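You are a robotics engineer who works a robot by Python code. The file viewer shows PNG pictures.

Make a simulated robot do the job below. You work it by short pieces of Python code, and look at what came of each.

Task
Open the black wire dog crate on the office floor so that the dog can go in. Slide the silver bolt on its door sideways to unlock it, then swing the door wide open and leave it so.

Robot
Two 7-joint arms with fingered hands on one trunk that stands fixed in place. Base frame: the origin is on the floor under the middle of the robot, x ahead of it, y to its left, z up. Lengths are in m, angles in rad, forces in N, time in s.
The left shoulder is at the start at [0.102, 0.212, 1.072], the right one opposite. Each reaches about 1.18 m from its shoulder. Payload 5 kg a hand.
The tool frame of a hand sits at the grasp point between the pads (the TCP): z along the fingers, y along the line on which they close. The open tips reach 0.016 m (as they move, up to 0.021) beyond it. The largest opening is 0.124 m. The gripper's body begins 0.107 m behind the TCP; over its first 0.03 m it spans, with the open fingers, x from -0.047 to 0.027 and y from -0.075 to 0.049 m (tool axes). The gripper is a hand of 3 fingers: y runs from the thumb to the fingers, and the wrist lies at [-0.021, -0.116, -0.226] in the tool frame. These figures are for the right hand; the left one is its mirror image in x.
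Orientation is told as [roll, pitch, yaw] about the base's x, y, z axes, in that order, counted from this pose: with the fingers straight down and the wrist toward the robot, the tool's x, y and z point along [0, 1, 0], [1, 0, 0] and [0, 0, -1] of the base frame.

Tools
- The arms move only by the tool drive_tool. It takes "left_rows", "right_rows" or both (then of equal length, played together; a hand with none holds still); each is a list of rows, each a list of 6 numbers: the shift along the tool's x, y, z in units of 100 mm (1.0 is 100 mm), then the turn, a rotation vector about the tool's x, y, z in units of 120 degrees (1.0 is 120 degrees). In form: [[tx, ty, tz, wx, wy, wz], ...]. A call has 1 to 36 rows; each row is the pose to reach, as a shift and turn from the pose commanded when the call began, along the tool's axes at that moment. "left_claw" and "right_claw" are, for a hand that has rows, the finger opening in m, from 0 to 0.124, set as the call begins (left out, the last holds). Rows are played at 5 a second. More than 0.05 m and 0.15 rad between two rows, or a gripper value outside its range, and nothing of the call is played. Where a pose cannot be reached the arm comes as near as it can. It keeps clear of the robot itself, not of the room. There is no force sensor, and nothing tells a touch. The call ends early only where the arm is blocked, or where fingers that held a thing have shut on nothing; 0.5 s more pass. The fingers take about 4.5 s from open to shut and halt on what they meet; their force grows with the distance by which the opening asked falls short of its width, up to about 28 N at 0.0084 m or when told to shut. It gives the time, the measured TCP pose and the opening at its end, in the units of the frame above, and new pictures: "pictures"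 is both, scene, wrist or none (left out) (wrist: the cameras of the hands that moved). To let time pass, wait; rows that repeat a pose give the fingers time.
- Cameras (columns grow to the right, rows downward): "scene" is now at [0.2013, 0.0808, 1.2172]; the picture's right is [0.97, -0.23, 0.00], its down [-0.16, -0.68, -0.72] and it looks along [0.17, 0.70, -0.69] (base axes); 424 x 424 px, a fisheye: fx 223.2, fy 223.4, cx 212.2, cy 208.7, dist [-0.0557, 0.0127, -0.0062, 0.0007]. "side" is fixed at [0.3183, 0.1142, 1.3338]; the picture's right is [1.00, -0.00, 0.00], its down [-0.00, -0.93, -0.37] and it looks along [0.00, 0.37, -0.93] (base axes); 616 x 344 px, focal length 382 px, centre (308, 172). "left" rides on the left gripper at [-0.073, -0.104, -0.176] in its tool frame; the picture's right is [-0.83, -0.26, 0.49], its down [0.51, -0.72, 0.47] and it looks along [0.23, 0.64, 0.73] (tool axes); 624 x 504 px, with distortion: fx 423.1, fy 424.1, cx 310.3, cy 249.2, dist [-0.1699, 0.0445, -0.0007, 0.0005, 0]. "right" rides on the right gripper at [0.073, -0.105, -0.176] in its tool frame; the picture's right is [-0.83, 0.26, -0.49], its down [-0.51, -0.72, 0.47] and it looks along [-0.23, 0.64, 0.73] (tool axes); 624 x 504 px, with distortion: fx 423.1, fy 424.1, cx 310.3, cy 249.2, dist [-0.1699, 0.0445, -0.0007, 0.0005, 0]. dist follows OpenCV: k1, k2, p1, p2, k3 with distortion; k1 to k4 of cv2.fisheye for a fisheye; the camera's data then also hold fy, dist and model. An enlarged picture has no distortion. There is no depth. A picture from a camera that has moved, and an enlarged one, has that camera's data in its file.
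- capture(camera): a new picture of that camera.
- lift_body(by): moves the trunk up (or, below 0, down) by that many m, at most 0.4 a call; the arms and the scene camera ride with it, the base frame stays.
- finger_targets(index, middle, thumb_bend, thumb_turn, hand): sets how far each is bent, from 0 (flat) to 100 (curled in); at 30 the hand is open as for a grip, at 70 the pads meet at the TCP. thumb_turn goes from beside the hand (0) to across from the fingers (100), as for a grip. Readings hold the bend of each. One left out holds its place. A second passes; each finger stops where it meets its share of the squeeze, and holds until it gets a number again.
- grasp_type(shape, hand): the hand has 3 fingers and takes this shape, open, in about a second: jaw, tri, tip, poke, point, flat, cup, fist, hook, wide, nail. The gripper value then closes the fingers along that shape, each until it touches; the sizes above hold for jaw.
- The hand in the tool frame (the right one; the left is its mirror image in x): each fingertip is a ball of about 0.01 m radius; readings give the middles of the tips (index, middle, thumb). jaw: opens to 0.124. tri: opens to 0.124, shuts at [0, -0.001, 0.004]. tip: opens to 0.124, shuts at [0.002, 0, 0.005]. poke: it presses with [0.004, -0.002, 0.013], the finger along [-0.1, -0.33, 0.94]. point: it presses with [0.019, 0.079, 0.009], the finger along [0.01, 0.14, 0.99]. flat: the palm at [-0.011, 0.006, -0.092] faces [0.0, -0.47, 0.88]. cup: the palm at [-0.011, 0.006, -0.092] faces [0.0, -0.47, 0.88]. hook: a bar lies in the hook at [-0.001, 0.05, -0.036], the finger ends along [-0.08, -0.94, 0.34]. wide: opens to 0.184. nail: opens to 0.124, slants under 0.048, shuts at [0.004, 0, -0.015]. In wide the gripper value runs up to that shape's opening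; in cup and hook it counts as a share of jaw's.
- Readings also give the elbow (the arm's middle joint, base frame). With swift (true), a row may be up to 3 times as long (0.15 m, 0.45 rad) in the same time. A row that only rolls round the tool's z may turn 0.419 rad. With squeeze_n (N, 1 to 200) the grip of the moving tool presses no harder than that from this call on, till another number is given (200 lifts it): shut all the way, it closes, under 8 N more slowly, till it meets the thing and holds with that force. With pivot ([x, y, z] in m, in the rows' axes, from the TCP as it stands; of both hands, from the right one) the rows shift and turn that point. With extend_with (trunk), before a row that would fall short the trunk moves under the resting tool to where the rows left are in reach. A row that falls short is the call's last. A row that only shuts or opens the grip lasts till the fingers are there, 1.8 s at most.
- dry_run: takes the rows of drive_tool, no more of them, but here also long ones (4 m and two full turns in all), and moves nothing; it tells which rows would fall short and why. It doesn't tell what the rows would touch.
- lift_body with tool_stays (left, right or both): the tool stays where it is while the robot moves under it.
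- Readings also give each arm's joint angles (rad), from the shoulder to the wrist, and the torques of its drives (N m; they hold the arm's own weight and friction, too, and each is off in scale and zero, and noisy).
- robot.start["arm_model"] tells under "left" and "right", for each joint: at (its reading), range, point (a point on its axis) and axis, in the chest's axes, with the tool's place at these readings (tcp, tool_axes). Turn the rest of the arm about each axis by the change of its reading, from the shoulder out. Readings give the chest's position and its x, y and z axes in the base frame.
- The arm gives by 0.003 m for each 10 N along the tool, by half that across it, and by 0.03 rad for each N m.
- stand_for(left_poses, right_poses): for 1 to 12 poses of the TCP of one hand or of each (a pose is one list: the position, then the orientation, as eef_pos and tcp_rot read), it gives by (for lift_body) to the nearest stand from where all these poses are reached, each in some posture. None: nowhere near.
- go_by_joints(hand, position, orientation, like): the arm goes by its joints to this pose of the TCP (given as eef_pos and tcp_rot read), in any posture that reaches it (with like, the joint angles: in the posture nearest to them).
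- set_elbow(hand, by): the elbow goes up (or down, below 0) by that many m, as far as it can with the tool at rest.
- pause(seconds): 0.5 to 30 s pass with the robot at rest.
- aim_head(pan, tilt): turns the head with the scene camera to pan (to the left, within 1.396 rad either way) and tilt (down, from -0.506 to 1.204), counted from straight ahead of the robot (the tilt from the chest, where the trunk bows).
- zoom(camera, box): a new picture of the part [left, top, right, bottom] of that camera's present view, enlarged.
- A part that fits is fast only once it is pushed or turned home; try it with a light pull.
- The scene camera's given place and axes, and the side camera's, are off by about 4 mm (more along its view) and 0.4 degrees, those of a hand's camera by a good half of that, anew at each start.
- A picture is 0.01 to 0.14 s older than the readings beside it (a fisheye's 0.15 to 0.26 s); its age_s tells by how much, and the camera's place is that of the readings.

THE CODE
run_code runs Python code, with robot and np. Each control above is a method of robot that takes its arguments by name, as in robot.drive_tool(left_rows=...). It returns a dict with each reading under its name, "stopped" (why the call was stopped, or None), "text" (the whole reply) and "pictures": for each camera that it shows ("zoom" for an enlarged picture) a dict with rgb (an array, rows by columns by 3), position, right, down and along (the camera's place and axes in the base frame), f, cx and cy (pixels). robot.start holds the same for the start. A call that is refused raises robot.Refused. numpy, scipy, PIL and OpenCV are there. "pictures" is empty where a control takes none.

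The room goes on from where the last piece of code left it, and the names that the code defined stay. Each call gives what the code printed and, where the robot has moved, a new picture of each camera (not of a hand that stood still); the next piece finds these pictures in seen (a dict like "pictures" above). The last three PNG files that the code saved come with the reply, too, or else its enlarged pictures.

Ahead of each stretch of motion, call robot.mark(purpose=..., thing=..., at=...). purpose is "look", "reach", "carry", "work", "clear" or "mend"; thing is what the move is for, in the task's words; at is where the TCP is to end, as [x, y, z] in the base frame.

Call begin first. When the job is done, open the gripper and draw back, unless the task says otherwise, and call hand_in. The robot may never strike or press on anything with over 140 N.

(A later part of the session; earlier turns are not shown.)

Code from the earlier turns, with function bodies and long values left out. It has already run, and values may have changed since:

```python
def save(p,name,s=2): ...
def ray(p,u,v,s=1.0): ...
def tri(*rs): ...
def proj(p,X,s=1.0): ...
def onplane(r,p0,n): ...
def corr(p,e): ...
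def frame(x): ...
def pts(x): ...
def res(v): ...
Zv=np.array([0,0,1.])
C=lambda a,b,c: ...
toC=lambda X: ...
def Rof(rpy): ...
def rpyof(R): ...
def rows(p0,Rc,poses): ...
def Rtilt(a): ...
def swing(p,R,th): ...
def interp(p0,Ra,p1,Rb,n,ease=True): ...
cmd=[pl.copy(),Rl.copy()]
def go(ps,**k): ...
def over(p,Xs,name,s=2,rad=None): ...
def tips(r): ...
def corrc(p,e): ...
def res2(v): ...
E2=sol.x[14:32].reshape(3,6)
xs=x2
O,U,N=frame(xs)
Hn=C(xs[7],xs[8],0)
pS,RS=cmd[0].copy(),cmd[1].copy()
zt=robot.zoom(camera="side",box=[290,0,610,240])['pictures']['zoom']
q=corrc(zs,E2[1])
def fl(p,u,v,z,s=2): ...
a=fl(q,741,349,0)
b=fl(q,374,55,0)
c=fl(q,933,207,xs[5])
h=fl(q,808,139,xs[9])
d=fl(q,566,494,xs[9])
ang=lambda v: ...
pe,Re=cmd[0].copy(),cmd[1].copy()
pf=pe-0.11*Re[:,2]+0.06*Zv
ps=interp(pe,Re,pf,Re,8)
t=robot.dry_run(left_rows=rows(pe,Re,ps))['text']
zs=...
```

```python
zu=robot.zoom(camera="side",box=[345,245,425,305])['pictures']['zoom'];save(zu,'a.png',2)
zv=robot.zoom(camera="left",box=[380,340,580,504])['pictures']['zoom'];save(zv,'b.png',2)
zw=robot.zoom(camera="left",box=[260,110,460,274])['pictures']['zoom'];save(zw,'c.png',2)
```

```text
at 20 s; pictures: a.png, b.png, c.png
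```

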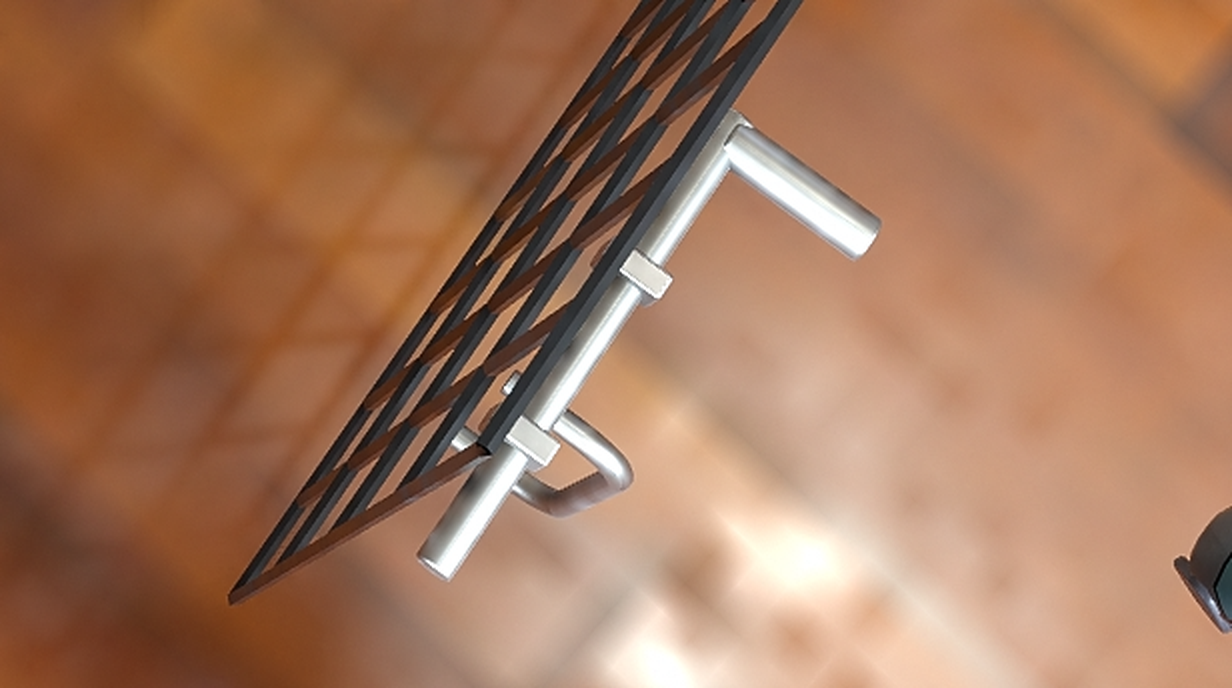

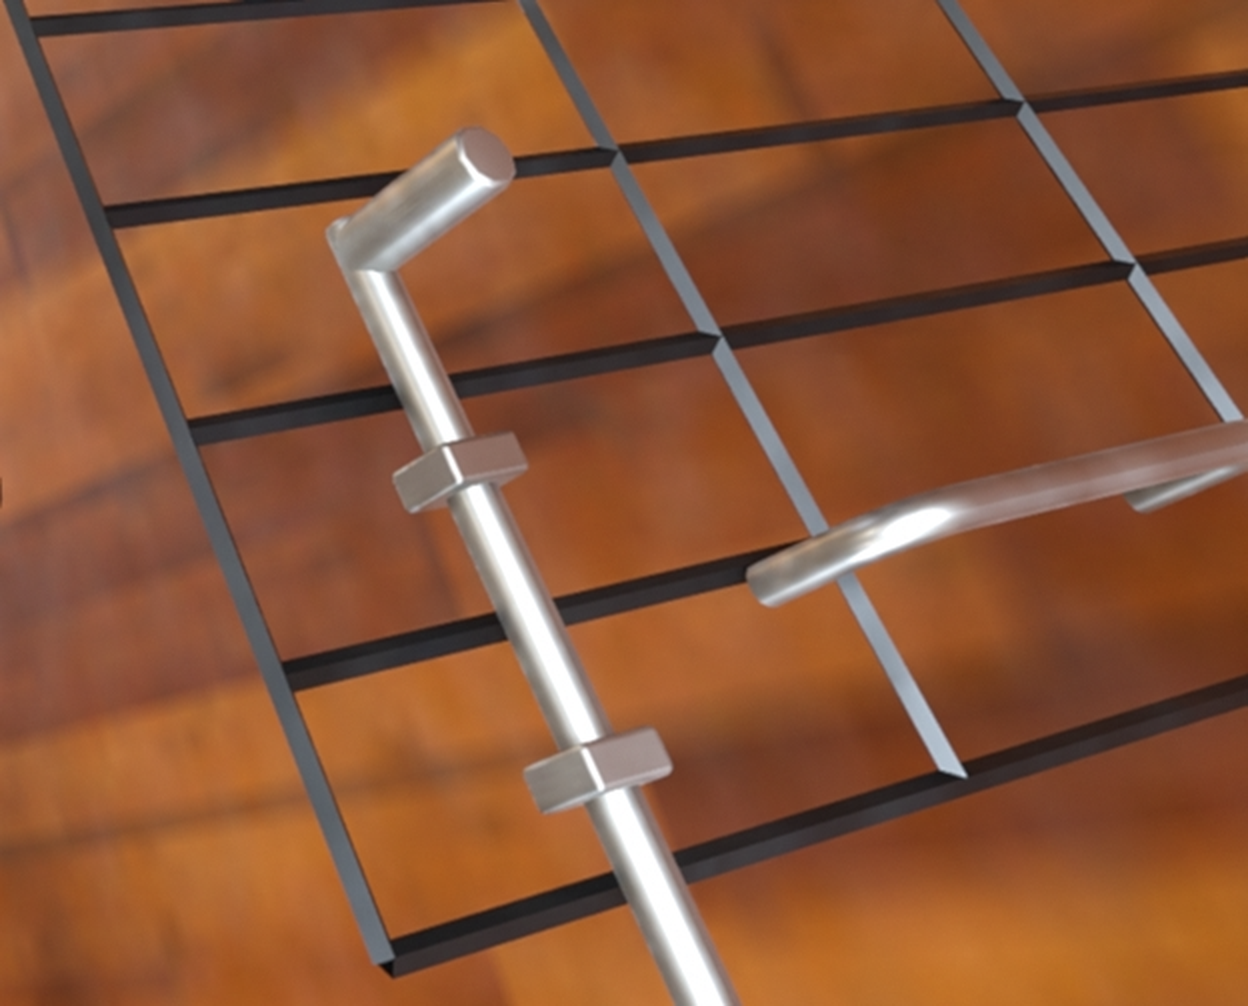

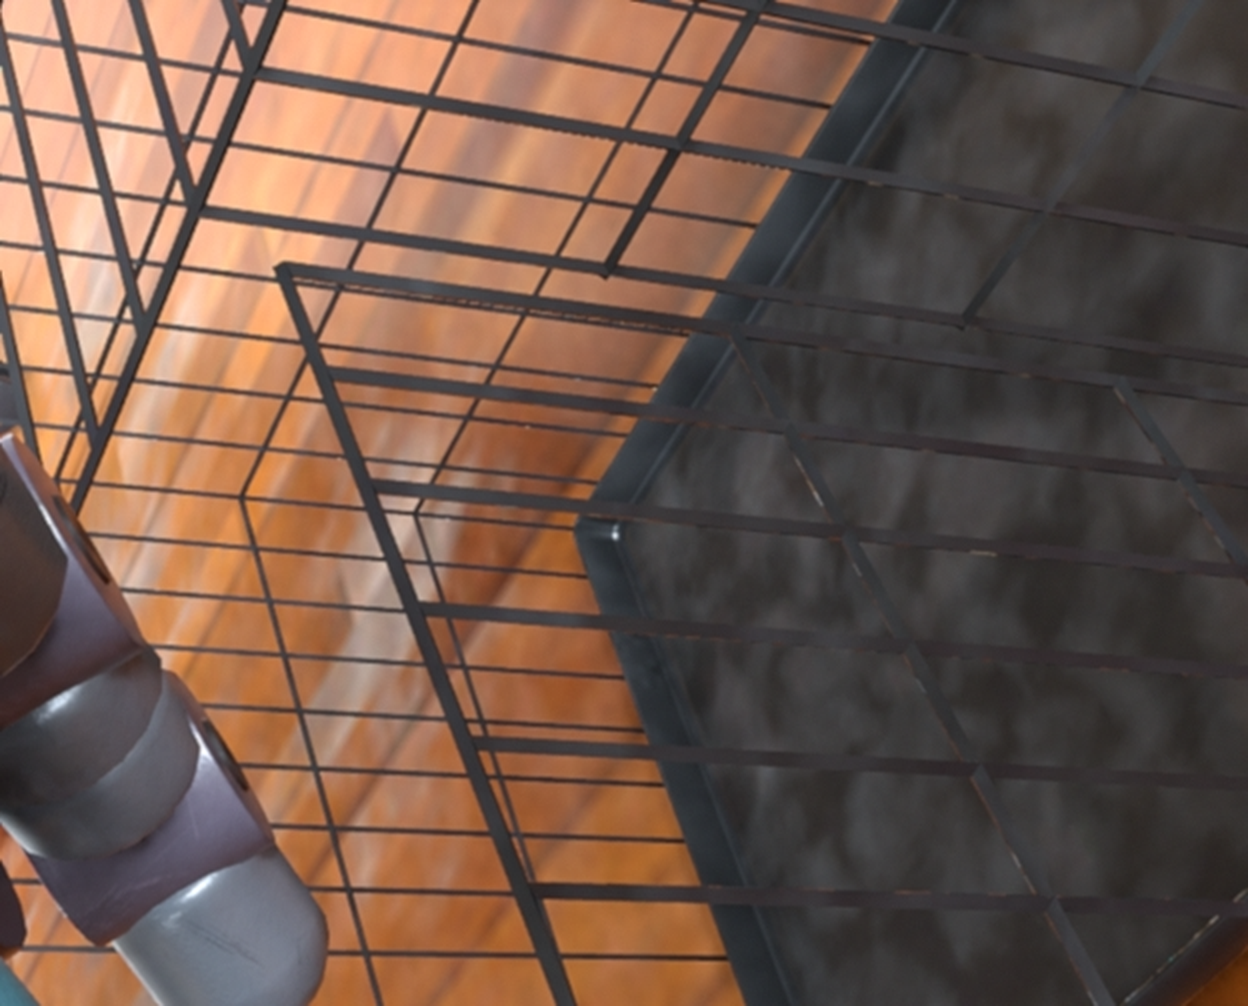

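```python
qu=corrc(zu,E2[1]);qv=corrc(zv,E2[2]);qw=corrc(zw,E2[2])
K2,e=tri(ray(qu,869,239,2),ray(qv,486,157,2));print('knob tip',K2,e)
Dc,e=tri(ray(qu,487,448,2),ray(qv,387,960,2));print('door corner',Dc,e)
H2,e=tri(ray(corrc(zs,E2[1]),808,139,2),ray(qw,285,272,2));print('hinge',H2,e)
Ud=(H2-Dc)*[1,1,0];print(np.linalg.norm(Ud));Ud/=np.linalg.norm(Ud);Nd=np.cross(Zv,Ud)
print('door angle',(ang(-Ud)-ang(b-a))%360,'dir',ang(Ud))
tipb=fl(qu,434,567,0.4373)
print('knob r',(H2-K2)@Ud,'was',0.4388+xs[7],'n',(K2-H2)@Nd,'tip r',(H2-tipb)@Ud,'keeper r',0.519+xs[7])
print(fl(qv,486,157,0.4373),fl(qu,869,239,0.4373))
```

```text
knob tip [0.5472 0.232  0.4424] [0.0011, 0.0011]
door corner [0.4621 0.1897 0.4801] [0.0021, 0.0021]
hinge [0.7068 0.5069 0.4788] [0.0024, 0.0024]
0.4005893702800065
door angle 95.00366039665772 dir 52.362722945857826
knob r 0.31518626565011953 was 0.3275965256022312 n -0.04155934143435989 tip r 0.42030702111544826 keeper r 0.4077965256022312
[0.5451 0.2376 0.4373] [0.5477 0.2318 0.4373]
at 20 s; pictures: none, as the robot has not moved
```

```python
Rm=swing(pS,RS,ang(Ud)-ang(U))[1]
K3=np.array([0.5463,0.2345,0.438])
g3=K3+0.013*Nd-0.003*Rm[:,2]
ps=interp(cmd[0],cmd[1],g3,Rm,9)
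t=robot.dry_run(left_rows=rows(cmd[0],cmd[1],ps+[(g3+0.027*Ud,Rm)]))['text'];print(t)
if t.startswith('every row'):
    robot.mark(purpose="mend",thing="silver bolt on the crate door",at=[float(v) for v in g3+0.027*Ud])
    r=go(ps,left_claw=0.04)
    T=tips(r)
    zo=robot.zoom(camera="left",box=[220,280,480,504])['pictures']['zoom']
    over(corrc(zo,E2[2]),[T[0],T[2],K3],'a.png',2,[0.01,0.01,0])
    zu2=robot.zoom(camera="side",box=[345,245,425,305])['pictures']['zoom'];save(zu2,'b.png',2)
```

```text
every row is in reach
left fingertips at the last pose, as now bent (base frame): [[0.581, 0.303, 0.437], [0.572, 0.242, 0.492], [0.52, 0.223, 0.438]]
clock: 22.4
left_eef_pos: [0.5351, 0.2419, 0.4428]
left_tcp_rot: [0.701, -0.002, 0.91]
left_opening: 0.0403
left_shape: tip
left_bend: [56.0, 93.0, 57.0, 100.0]
left_fingertips: [[-0.0007, 0.0296, 0.0046], [0.0132, -0.0044, -0.056], [0.0001, -0.0309, 0.0022]]
left_joint angles: [0.658, -0.009, -0.29, 1.714, 2.208, 1.934, -2.442]
left_joint torques: [17.56, -3.8, 0.13, 14.86, -1.26, -0.12, 0.02]
left_elbow: [0.1463, 0.1972, 0.5936]
right_eef_pos: [0.8851, -0.024, 0.6927]
right_tcp_rot: [-0.001, 0.0, 0.001]
right_opening: 0.1238
right_shape: jaw
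right_bend: [30.0, 30.0, 30.0, 97.0]
right_fingertips: [[0.009, 0.0703, 0.004], [-0.016, 0.073, 0.0048], [-0.0004, -0.0715, 0.0015]]
right_joint angles: [1.883, 0.499, -1.419, 1.564, -2.442, 1.253, -1.998]
right_joint torques: [39.54, 3.06, 16.5, 0.41, -1.13, -0.31, 0.45]
right_elbow: [0.518, -0.4113, 0.9336]
left joints allow a turn about the tool's z of: [0.698, -1.047]
trunk travel left (down, up): [-0.261, 0.303]
chest position: [0.0868, 0.0002, 1.084]
chest axes: [[0.8, 0.0, -0.5999], [0.0, 1.0, 0.0], [0.5999, 0.0, 0.8]]
head pan, tilt: [1.335, 0.768]
stopped None cmd [0.5375 0.2413 0.4403] [0.6981 0.     0.9139]
at 22 s; pictures: scene, left, side, a.png, b.png
```

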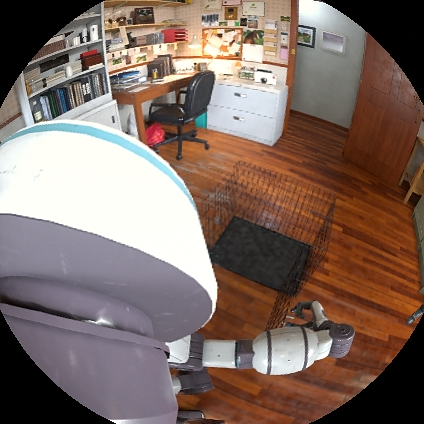

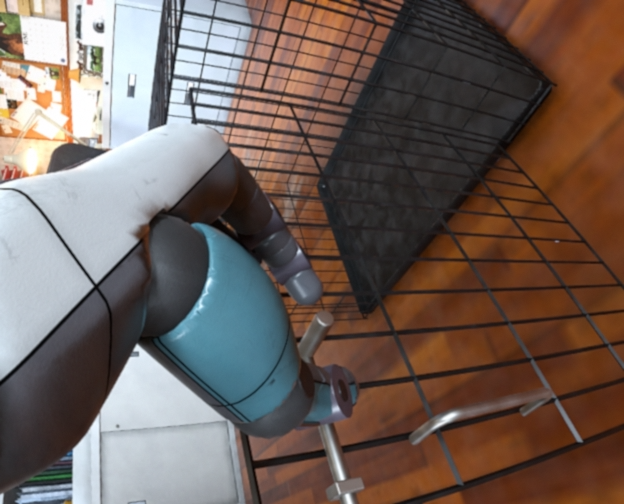

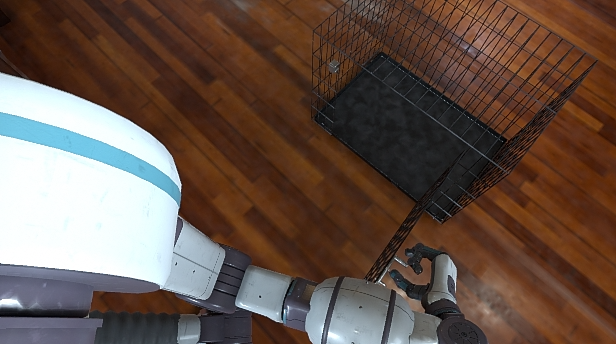

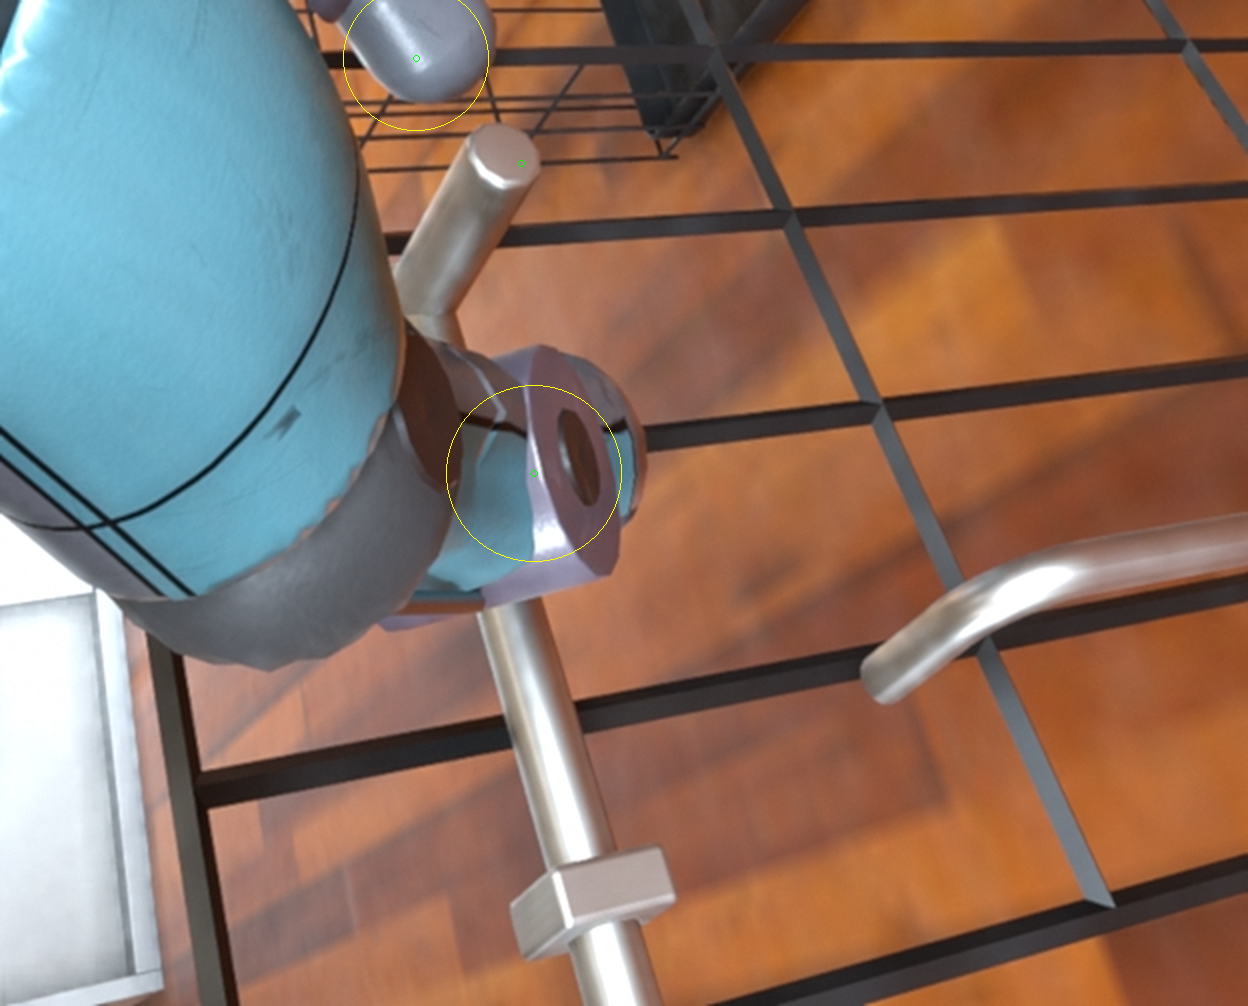

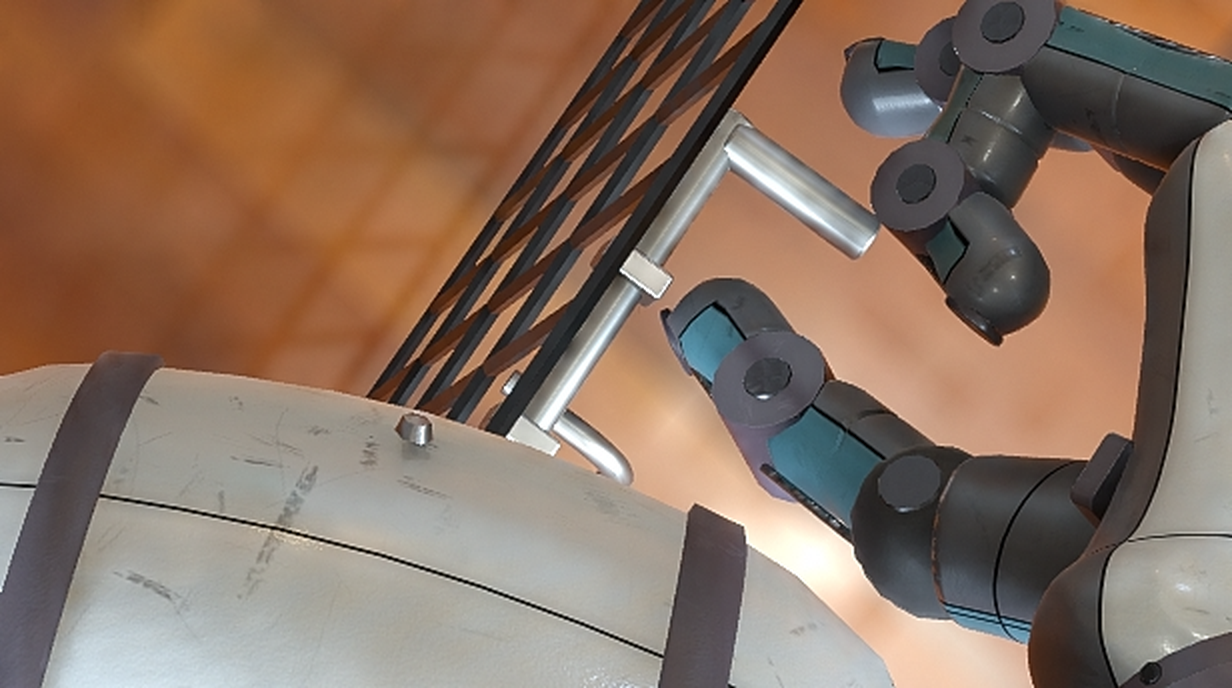

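```python
p4=g3+0.035*Ud
robot.mark(purpose="mend",thing="silver bolt on the crate door",at=[float(v) for v in p4])
r=go(interp(cmd[0],cmd[1],p4,Rm,6))
zu2=robot.zoom(camera="side",box=[345,245,425,305])['pictures']['zoom'];save(zu2,'b.png',2)
zs=robot.zoom(camera="side",box=[290,100,560,344])['pictures']['zoom'];over(corrc(zs,E2[1]),[a,b,c,h,d],'a.png',2)
```

```text
clock: 24.1
left_eef_pos: [0.5599, 0.2696, 0.4403]
left_tcp_rot: [0.701, -0.002, 0.91]
left_opening: 0.0404
left_shape: tip
left_bend: [56.0, 93.0, 57.0, 100.0]
left_fingertips: [[-0.0007, 0.0296, 0.0046], [0.0132, -0.0044, -0.056], [0.0004, -0.0321, 0.0035]]
left_joint angles: [0.696, 0.012, -0.25, 1.674, 2.239, 1.901, -2.459]
left_joint torques: [19.14, -2.17, 1.19, 15.02, -1.4, -0.33, 0.09]
left_elbow: [0.1636, 0.2084, 0.5988]
right_eef_pos: [0.8851, -0.0241, 0.6926]
right_tcp_rot: [-0.001, 0.0, 0.001]
right_opening: 0.1238
right_shape: jaw
right_bend: [30.0, 30.0, 30.0, 97.0]
right_fingertips: [[0.009, 0.0703, 0.004], [-0.016, 0.073, 0.0048], [-0.0004, -0.0715, 0.0015]]
right_joint angles: [1.883, 0.499, -1.419, 1.564, -2.442, 1.253, -1.998]
right_joint torques: [40.69, 0.46, 16.65, 1.76, -1.19, -0.29, 0.37]
right_elbow: [0.5169, -0.4087, 0.9341]
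left joints allow a turn about the tool's z of: [0.698, -1.047]
trunk travel left (down, up): [-0.261, 0.303]
chest position: [0.0868, 0.0001, 1.0839]
chest axes: [[0.8, 0.0001, -0.6], [0.0, 1.0, 0.0001], [0.6, -0.0001, 0.8]]
head pan, tilt: [1.335, 0.768]
stopped None cmd [0.5589 0.269  0.4403] [0.6981 0.     0.9139]
at 24 s; pictures: scene, left, side, b.png, a.png
```

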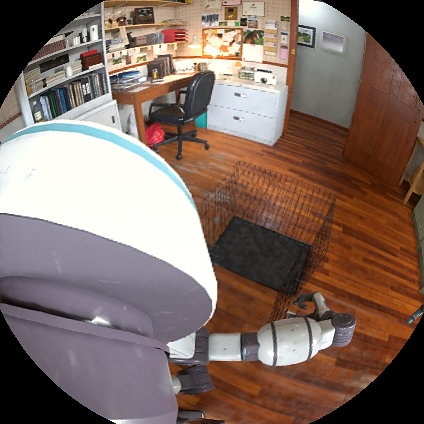

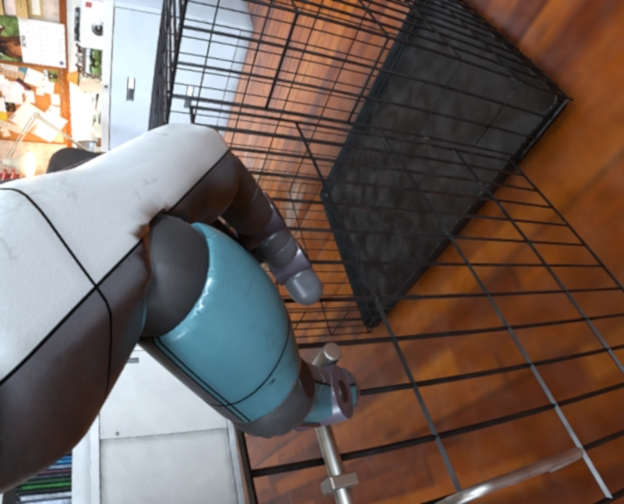

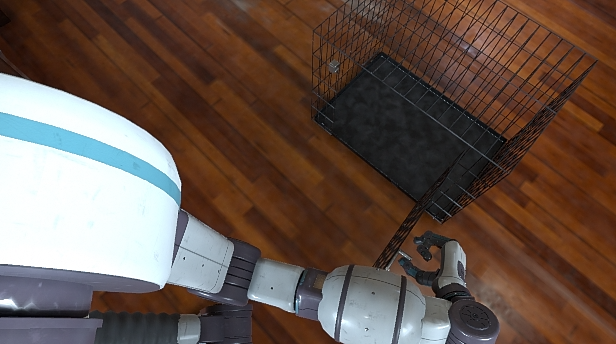

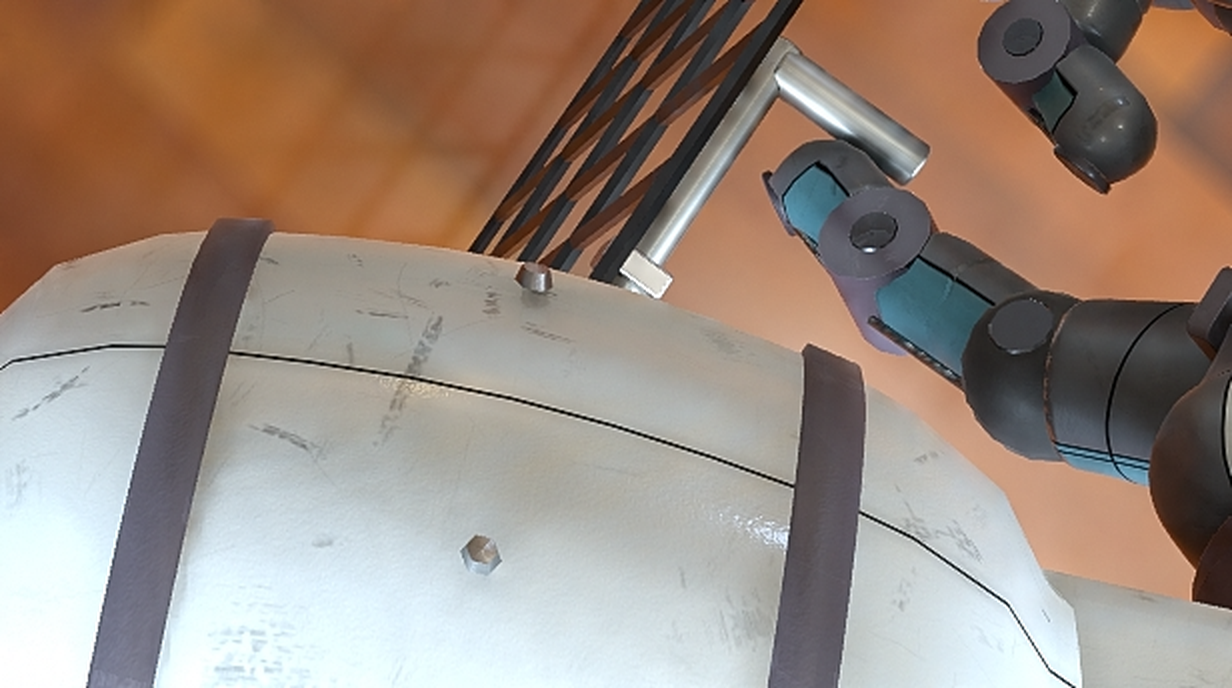

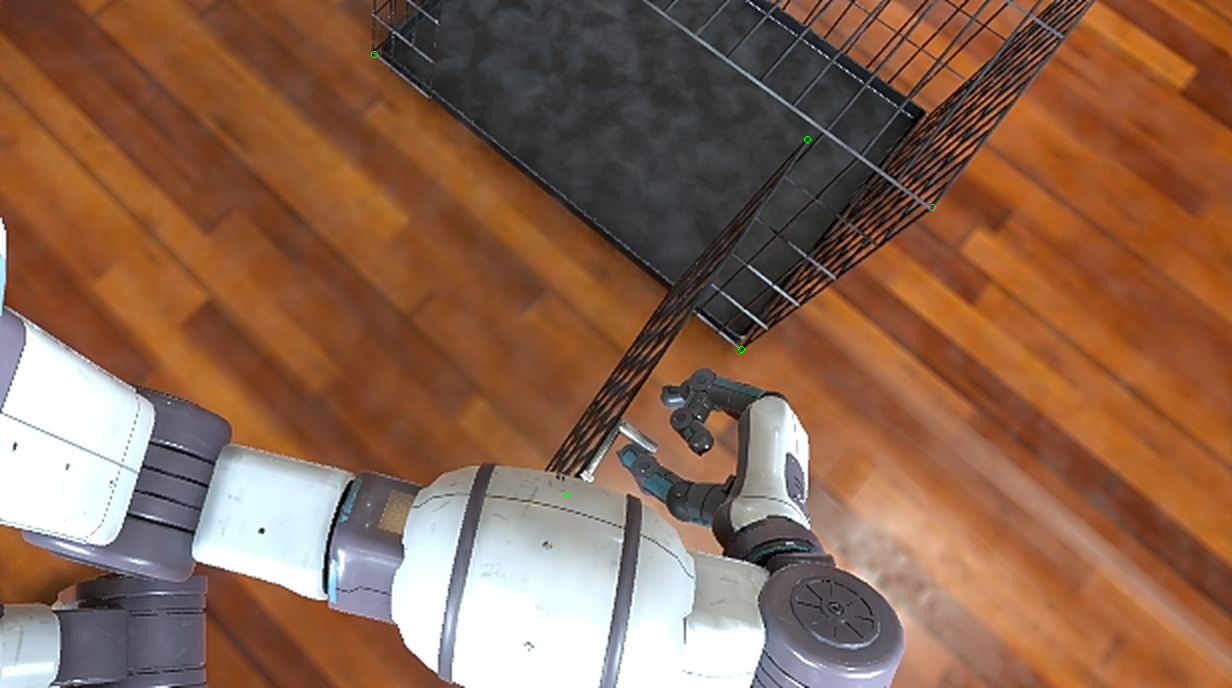

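```python
pf=p4-0.11*Rm[:,2]+0.06*Zv-0.025*Ud
ps=[(p4-0.004*Ud,Rm)]+interp(p4-0.004*Ud,Rm,pf,Rm,9)
t=robot.dry_run(left_rows=rows(cmd[0],cmd[1],ps))['text'];print(t)
if t.startswith('every row'):
    robot.mark(purpose="clear",thing="crate door",at=[float(v) for v in pf])
    r=go(ps,left_claw=0.10)
    import time;time.sleep(3)
    zu2=robot.zoom(camera="side",box=[345,245,425,305])['pictures']['zoom'];save(zu2,'b.png',2)
    zs=robot.zoom(camera="side",box=[290,100,560,344])['pictures']['zoom'];over(corrc(zs,E2[1]),[a,b,c,h,d],'a.png',2)
```

```text
every row is in reach
left fingertips at the last pose, as now bent (base frame): [[0.616, 0.231, 0.581], [0.618, 0.187, 0.637], [0.578, 0.182, 0.582]]
clock: 26.5
left_eef_pos: [0.6003, 0.2069, 0.585]
left_tcp_rot: [0.701, -0.002, 0.911]
left_opening: 0.1022
left_shape: tip
left_bend: [37.0, 93.0, 37.0, 98.0]
left_fingertips: [[0.0003, 0.0594, 0.0053], [0.0132, -0.0044, -0.056], [-0.0009, -0.0605, 0.0032]]
left_joint angles: [0.829, -0.18, -0.218, 1.785, 1.979, 2.009, -2.747]
left_joint torques: [23.65, -9.05, -2.98, 13.38, -1.31, -0.48, 0.06]
left_elbow: [0.223, 0.1186, 0.6161]
right_eef_pos: [0.885, -0.0241, 0.6926]
right_tcp_rot: [-0.001, 0.0, 0.001]
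right_opening: 0.1238
right_shape: jaw
right_bend: [30.0, 30.0, 30.0, 97.0]
right_fingertips: [[0.009, 0.0703, 0.004], [-0.016, 0.073, 0.0048], [-0.0004, -0.0715, 0.0015]]
right_joint angles: [1.881, 0.499, -1.419, 1.564, -2.442, 1.251, -1.998]
right_joint torques: [40.18, 2.17, 16.45, 1.23, -1.17, -0.37, 0.24]
right_elbow: [0.5169, -0.4087, 0.9341]
left joints allow a turn about the tool's z of: [0.349, -0.698]
trunk travel left (down, up): [-0.261, 0.303]
chest position: [0.0865, 0.0003, 1.0847]
chest axes: [[0.8005, -0.0001, -0.5994], [0.0, 1.0, -0.0001], [0.5994, 0.0, 0.8005]]
head pan, tilt: [1.335, 0.768]
stopped None cmd [0.5996 0.206  0.5846] [0.6981 0.     0.9139]
at 26 s; pictures: scene, left, side, b.png, a.png
```

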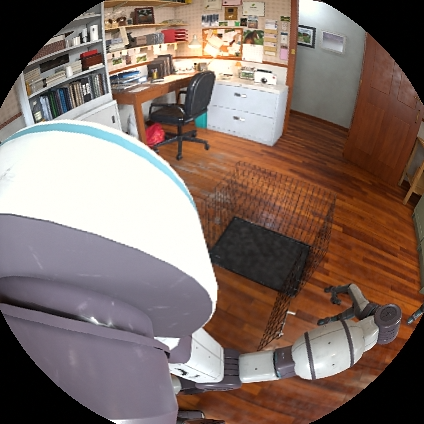

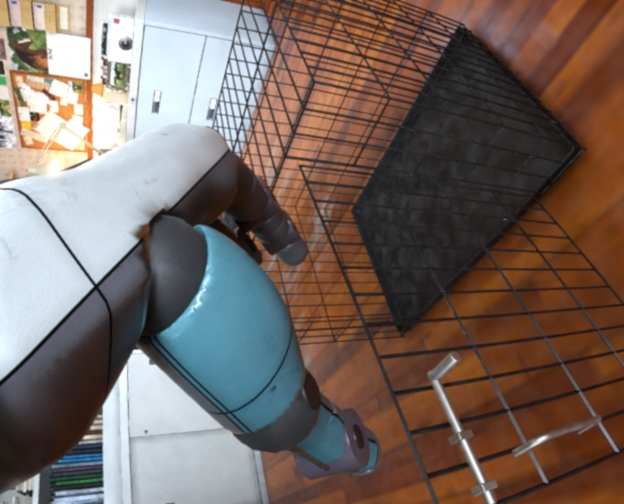

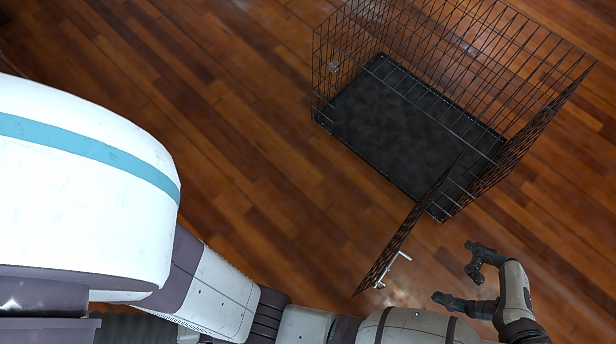

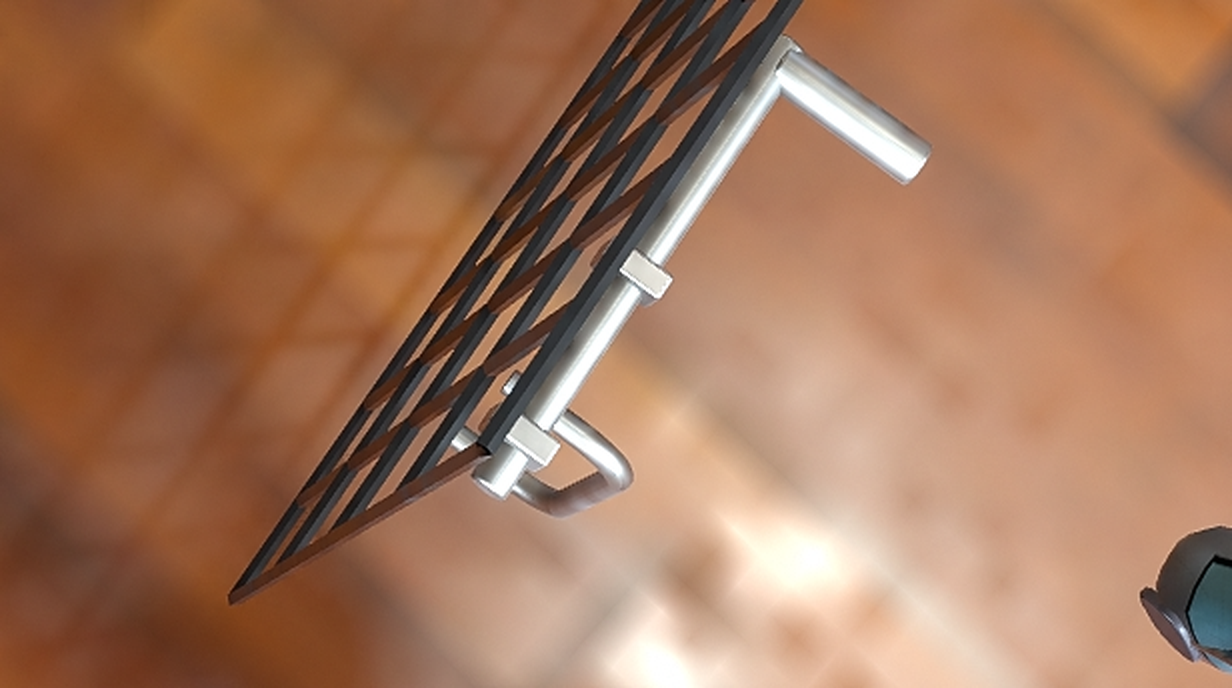

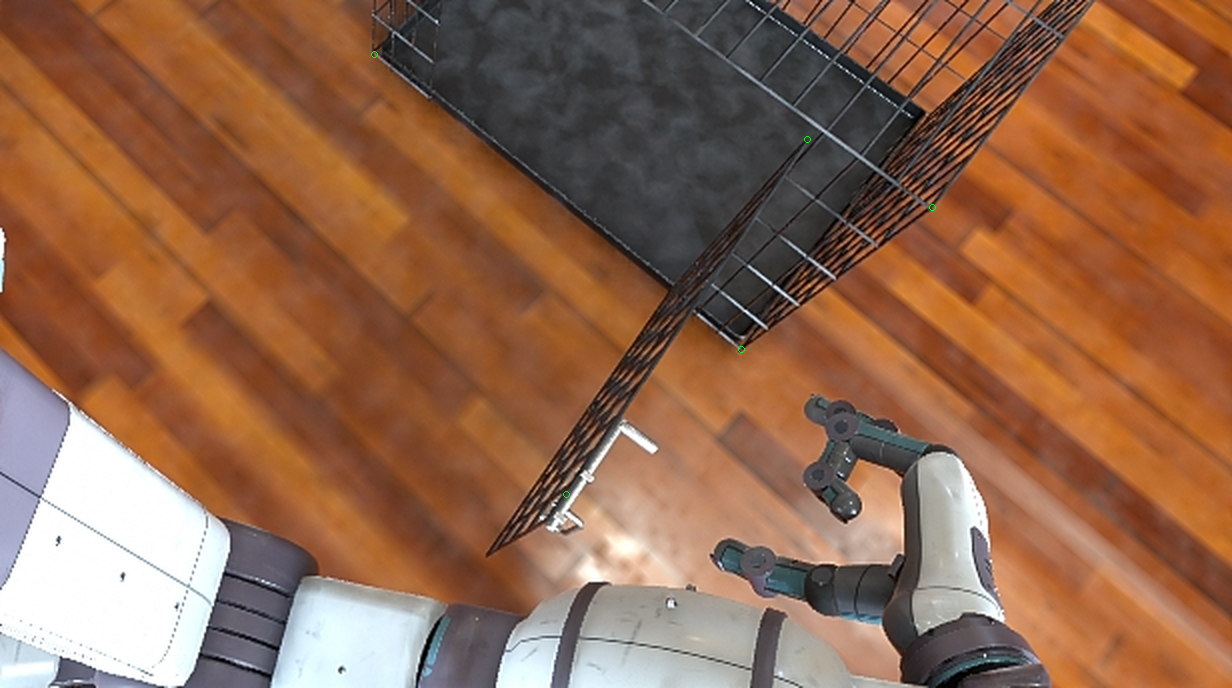

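Request:
hand_in()

```text
Handed in.
```

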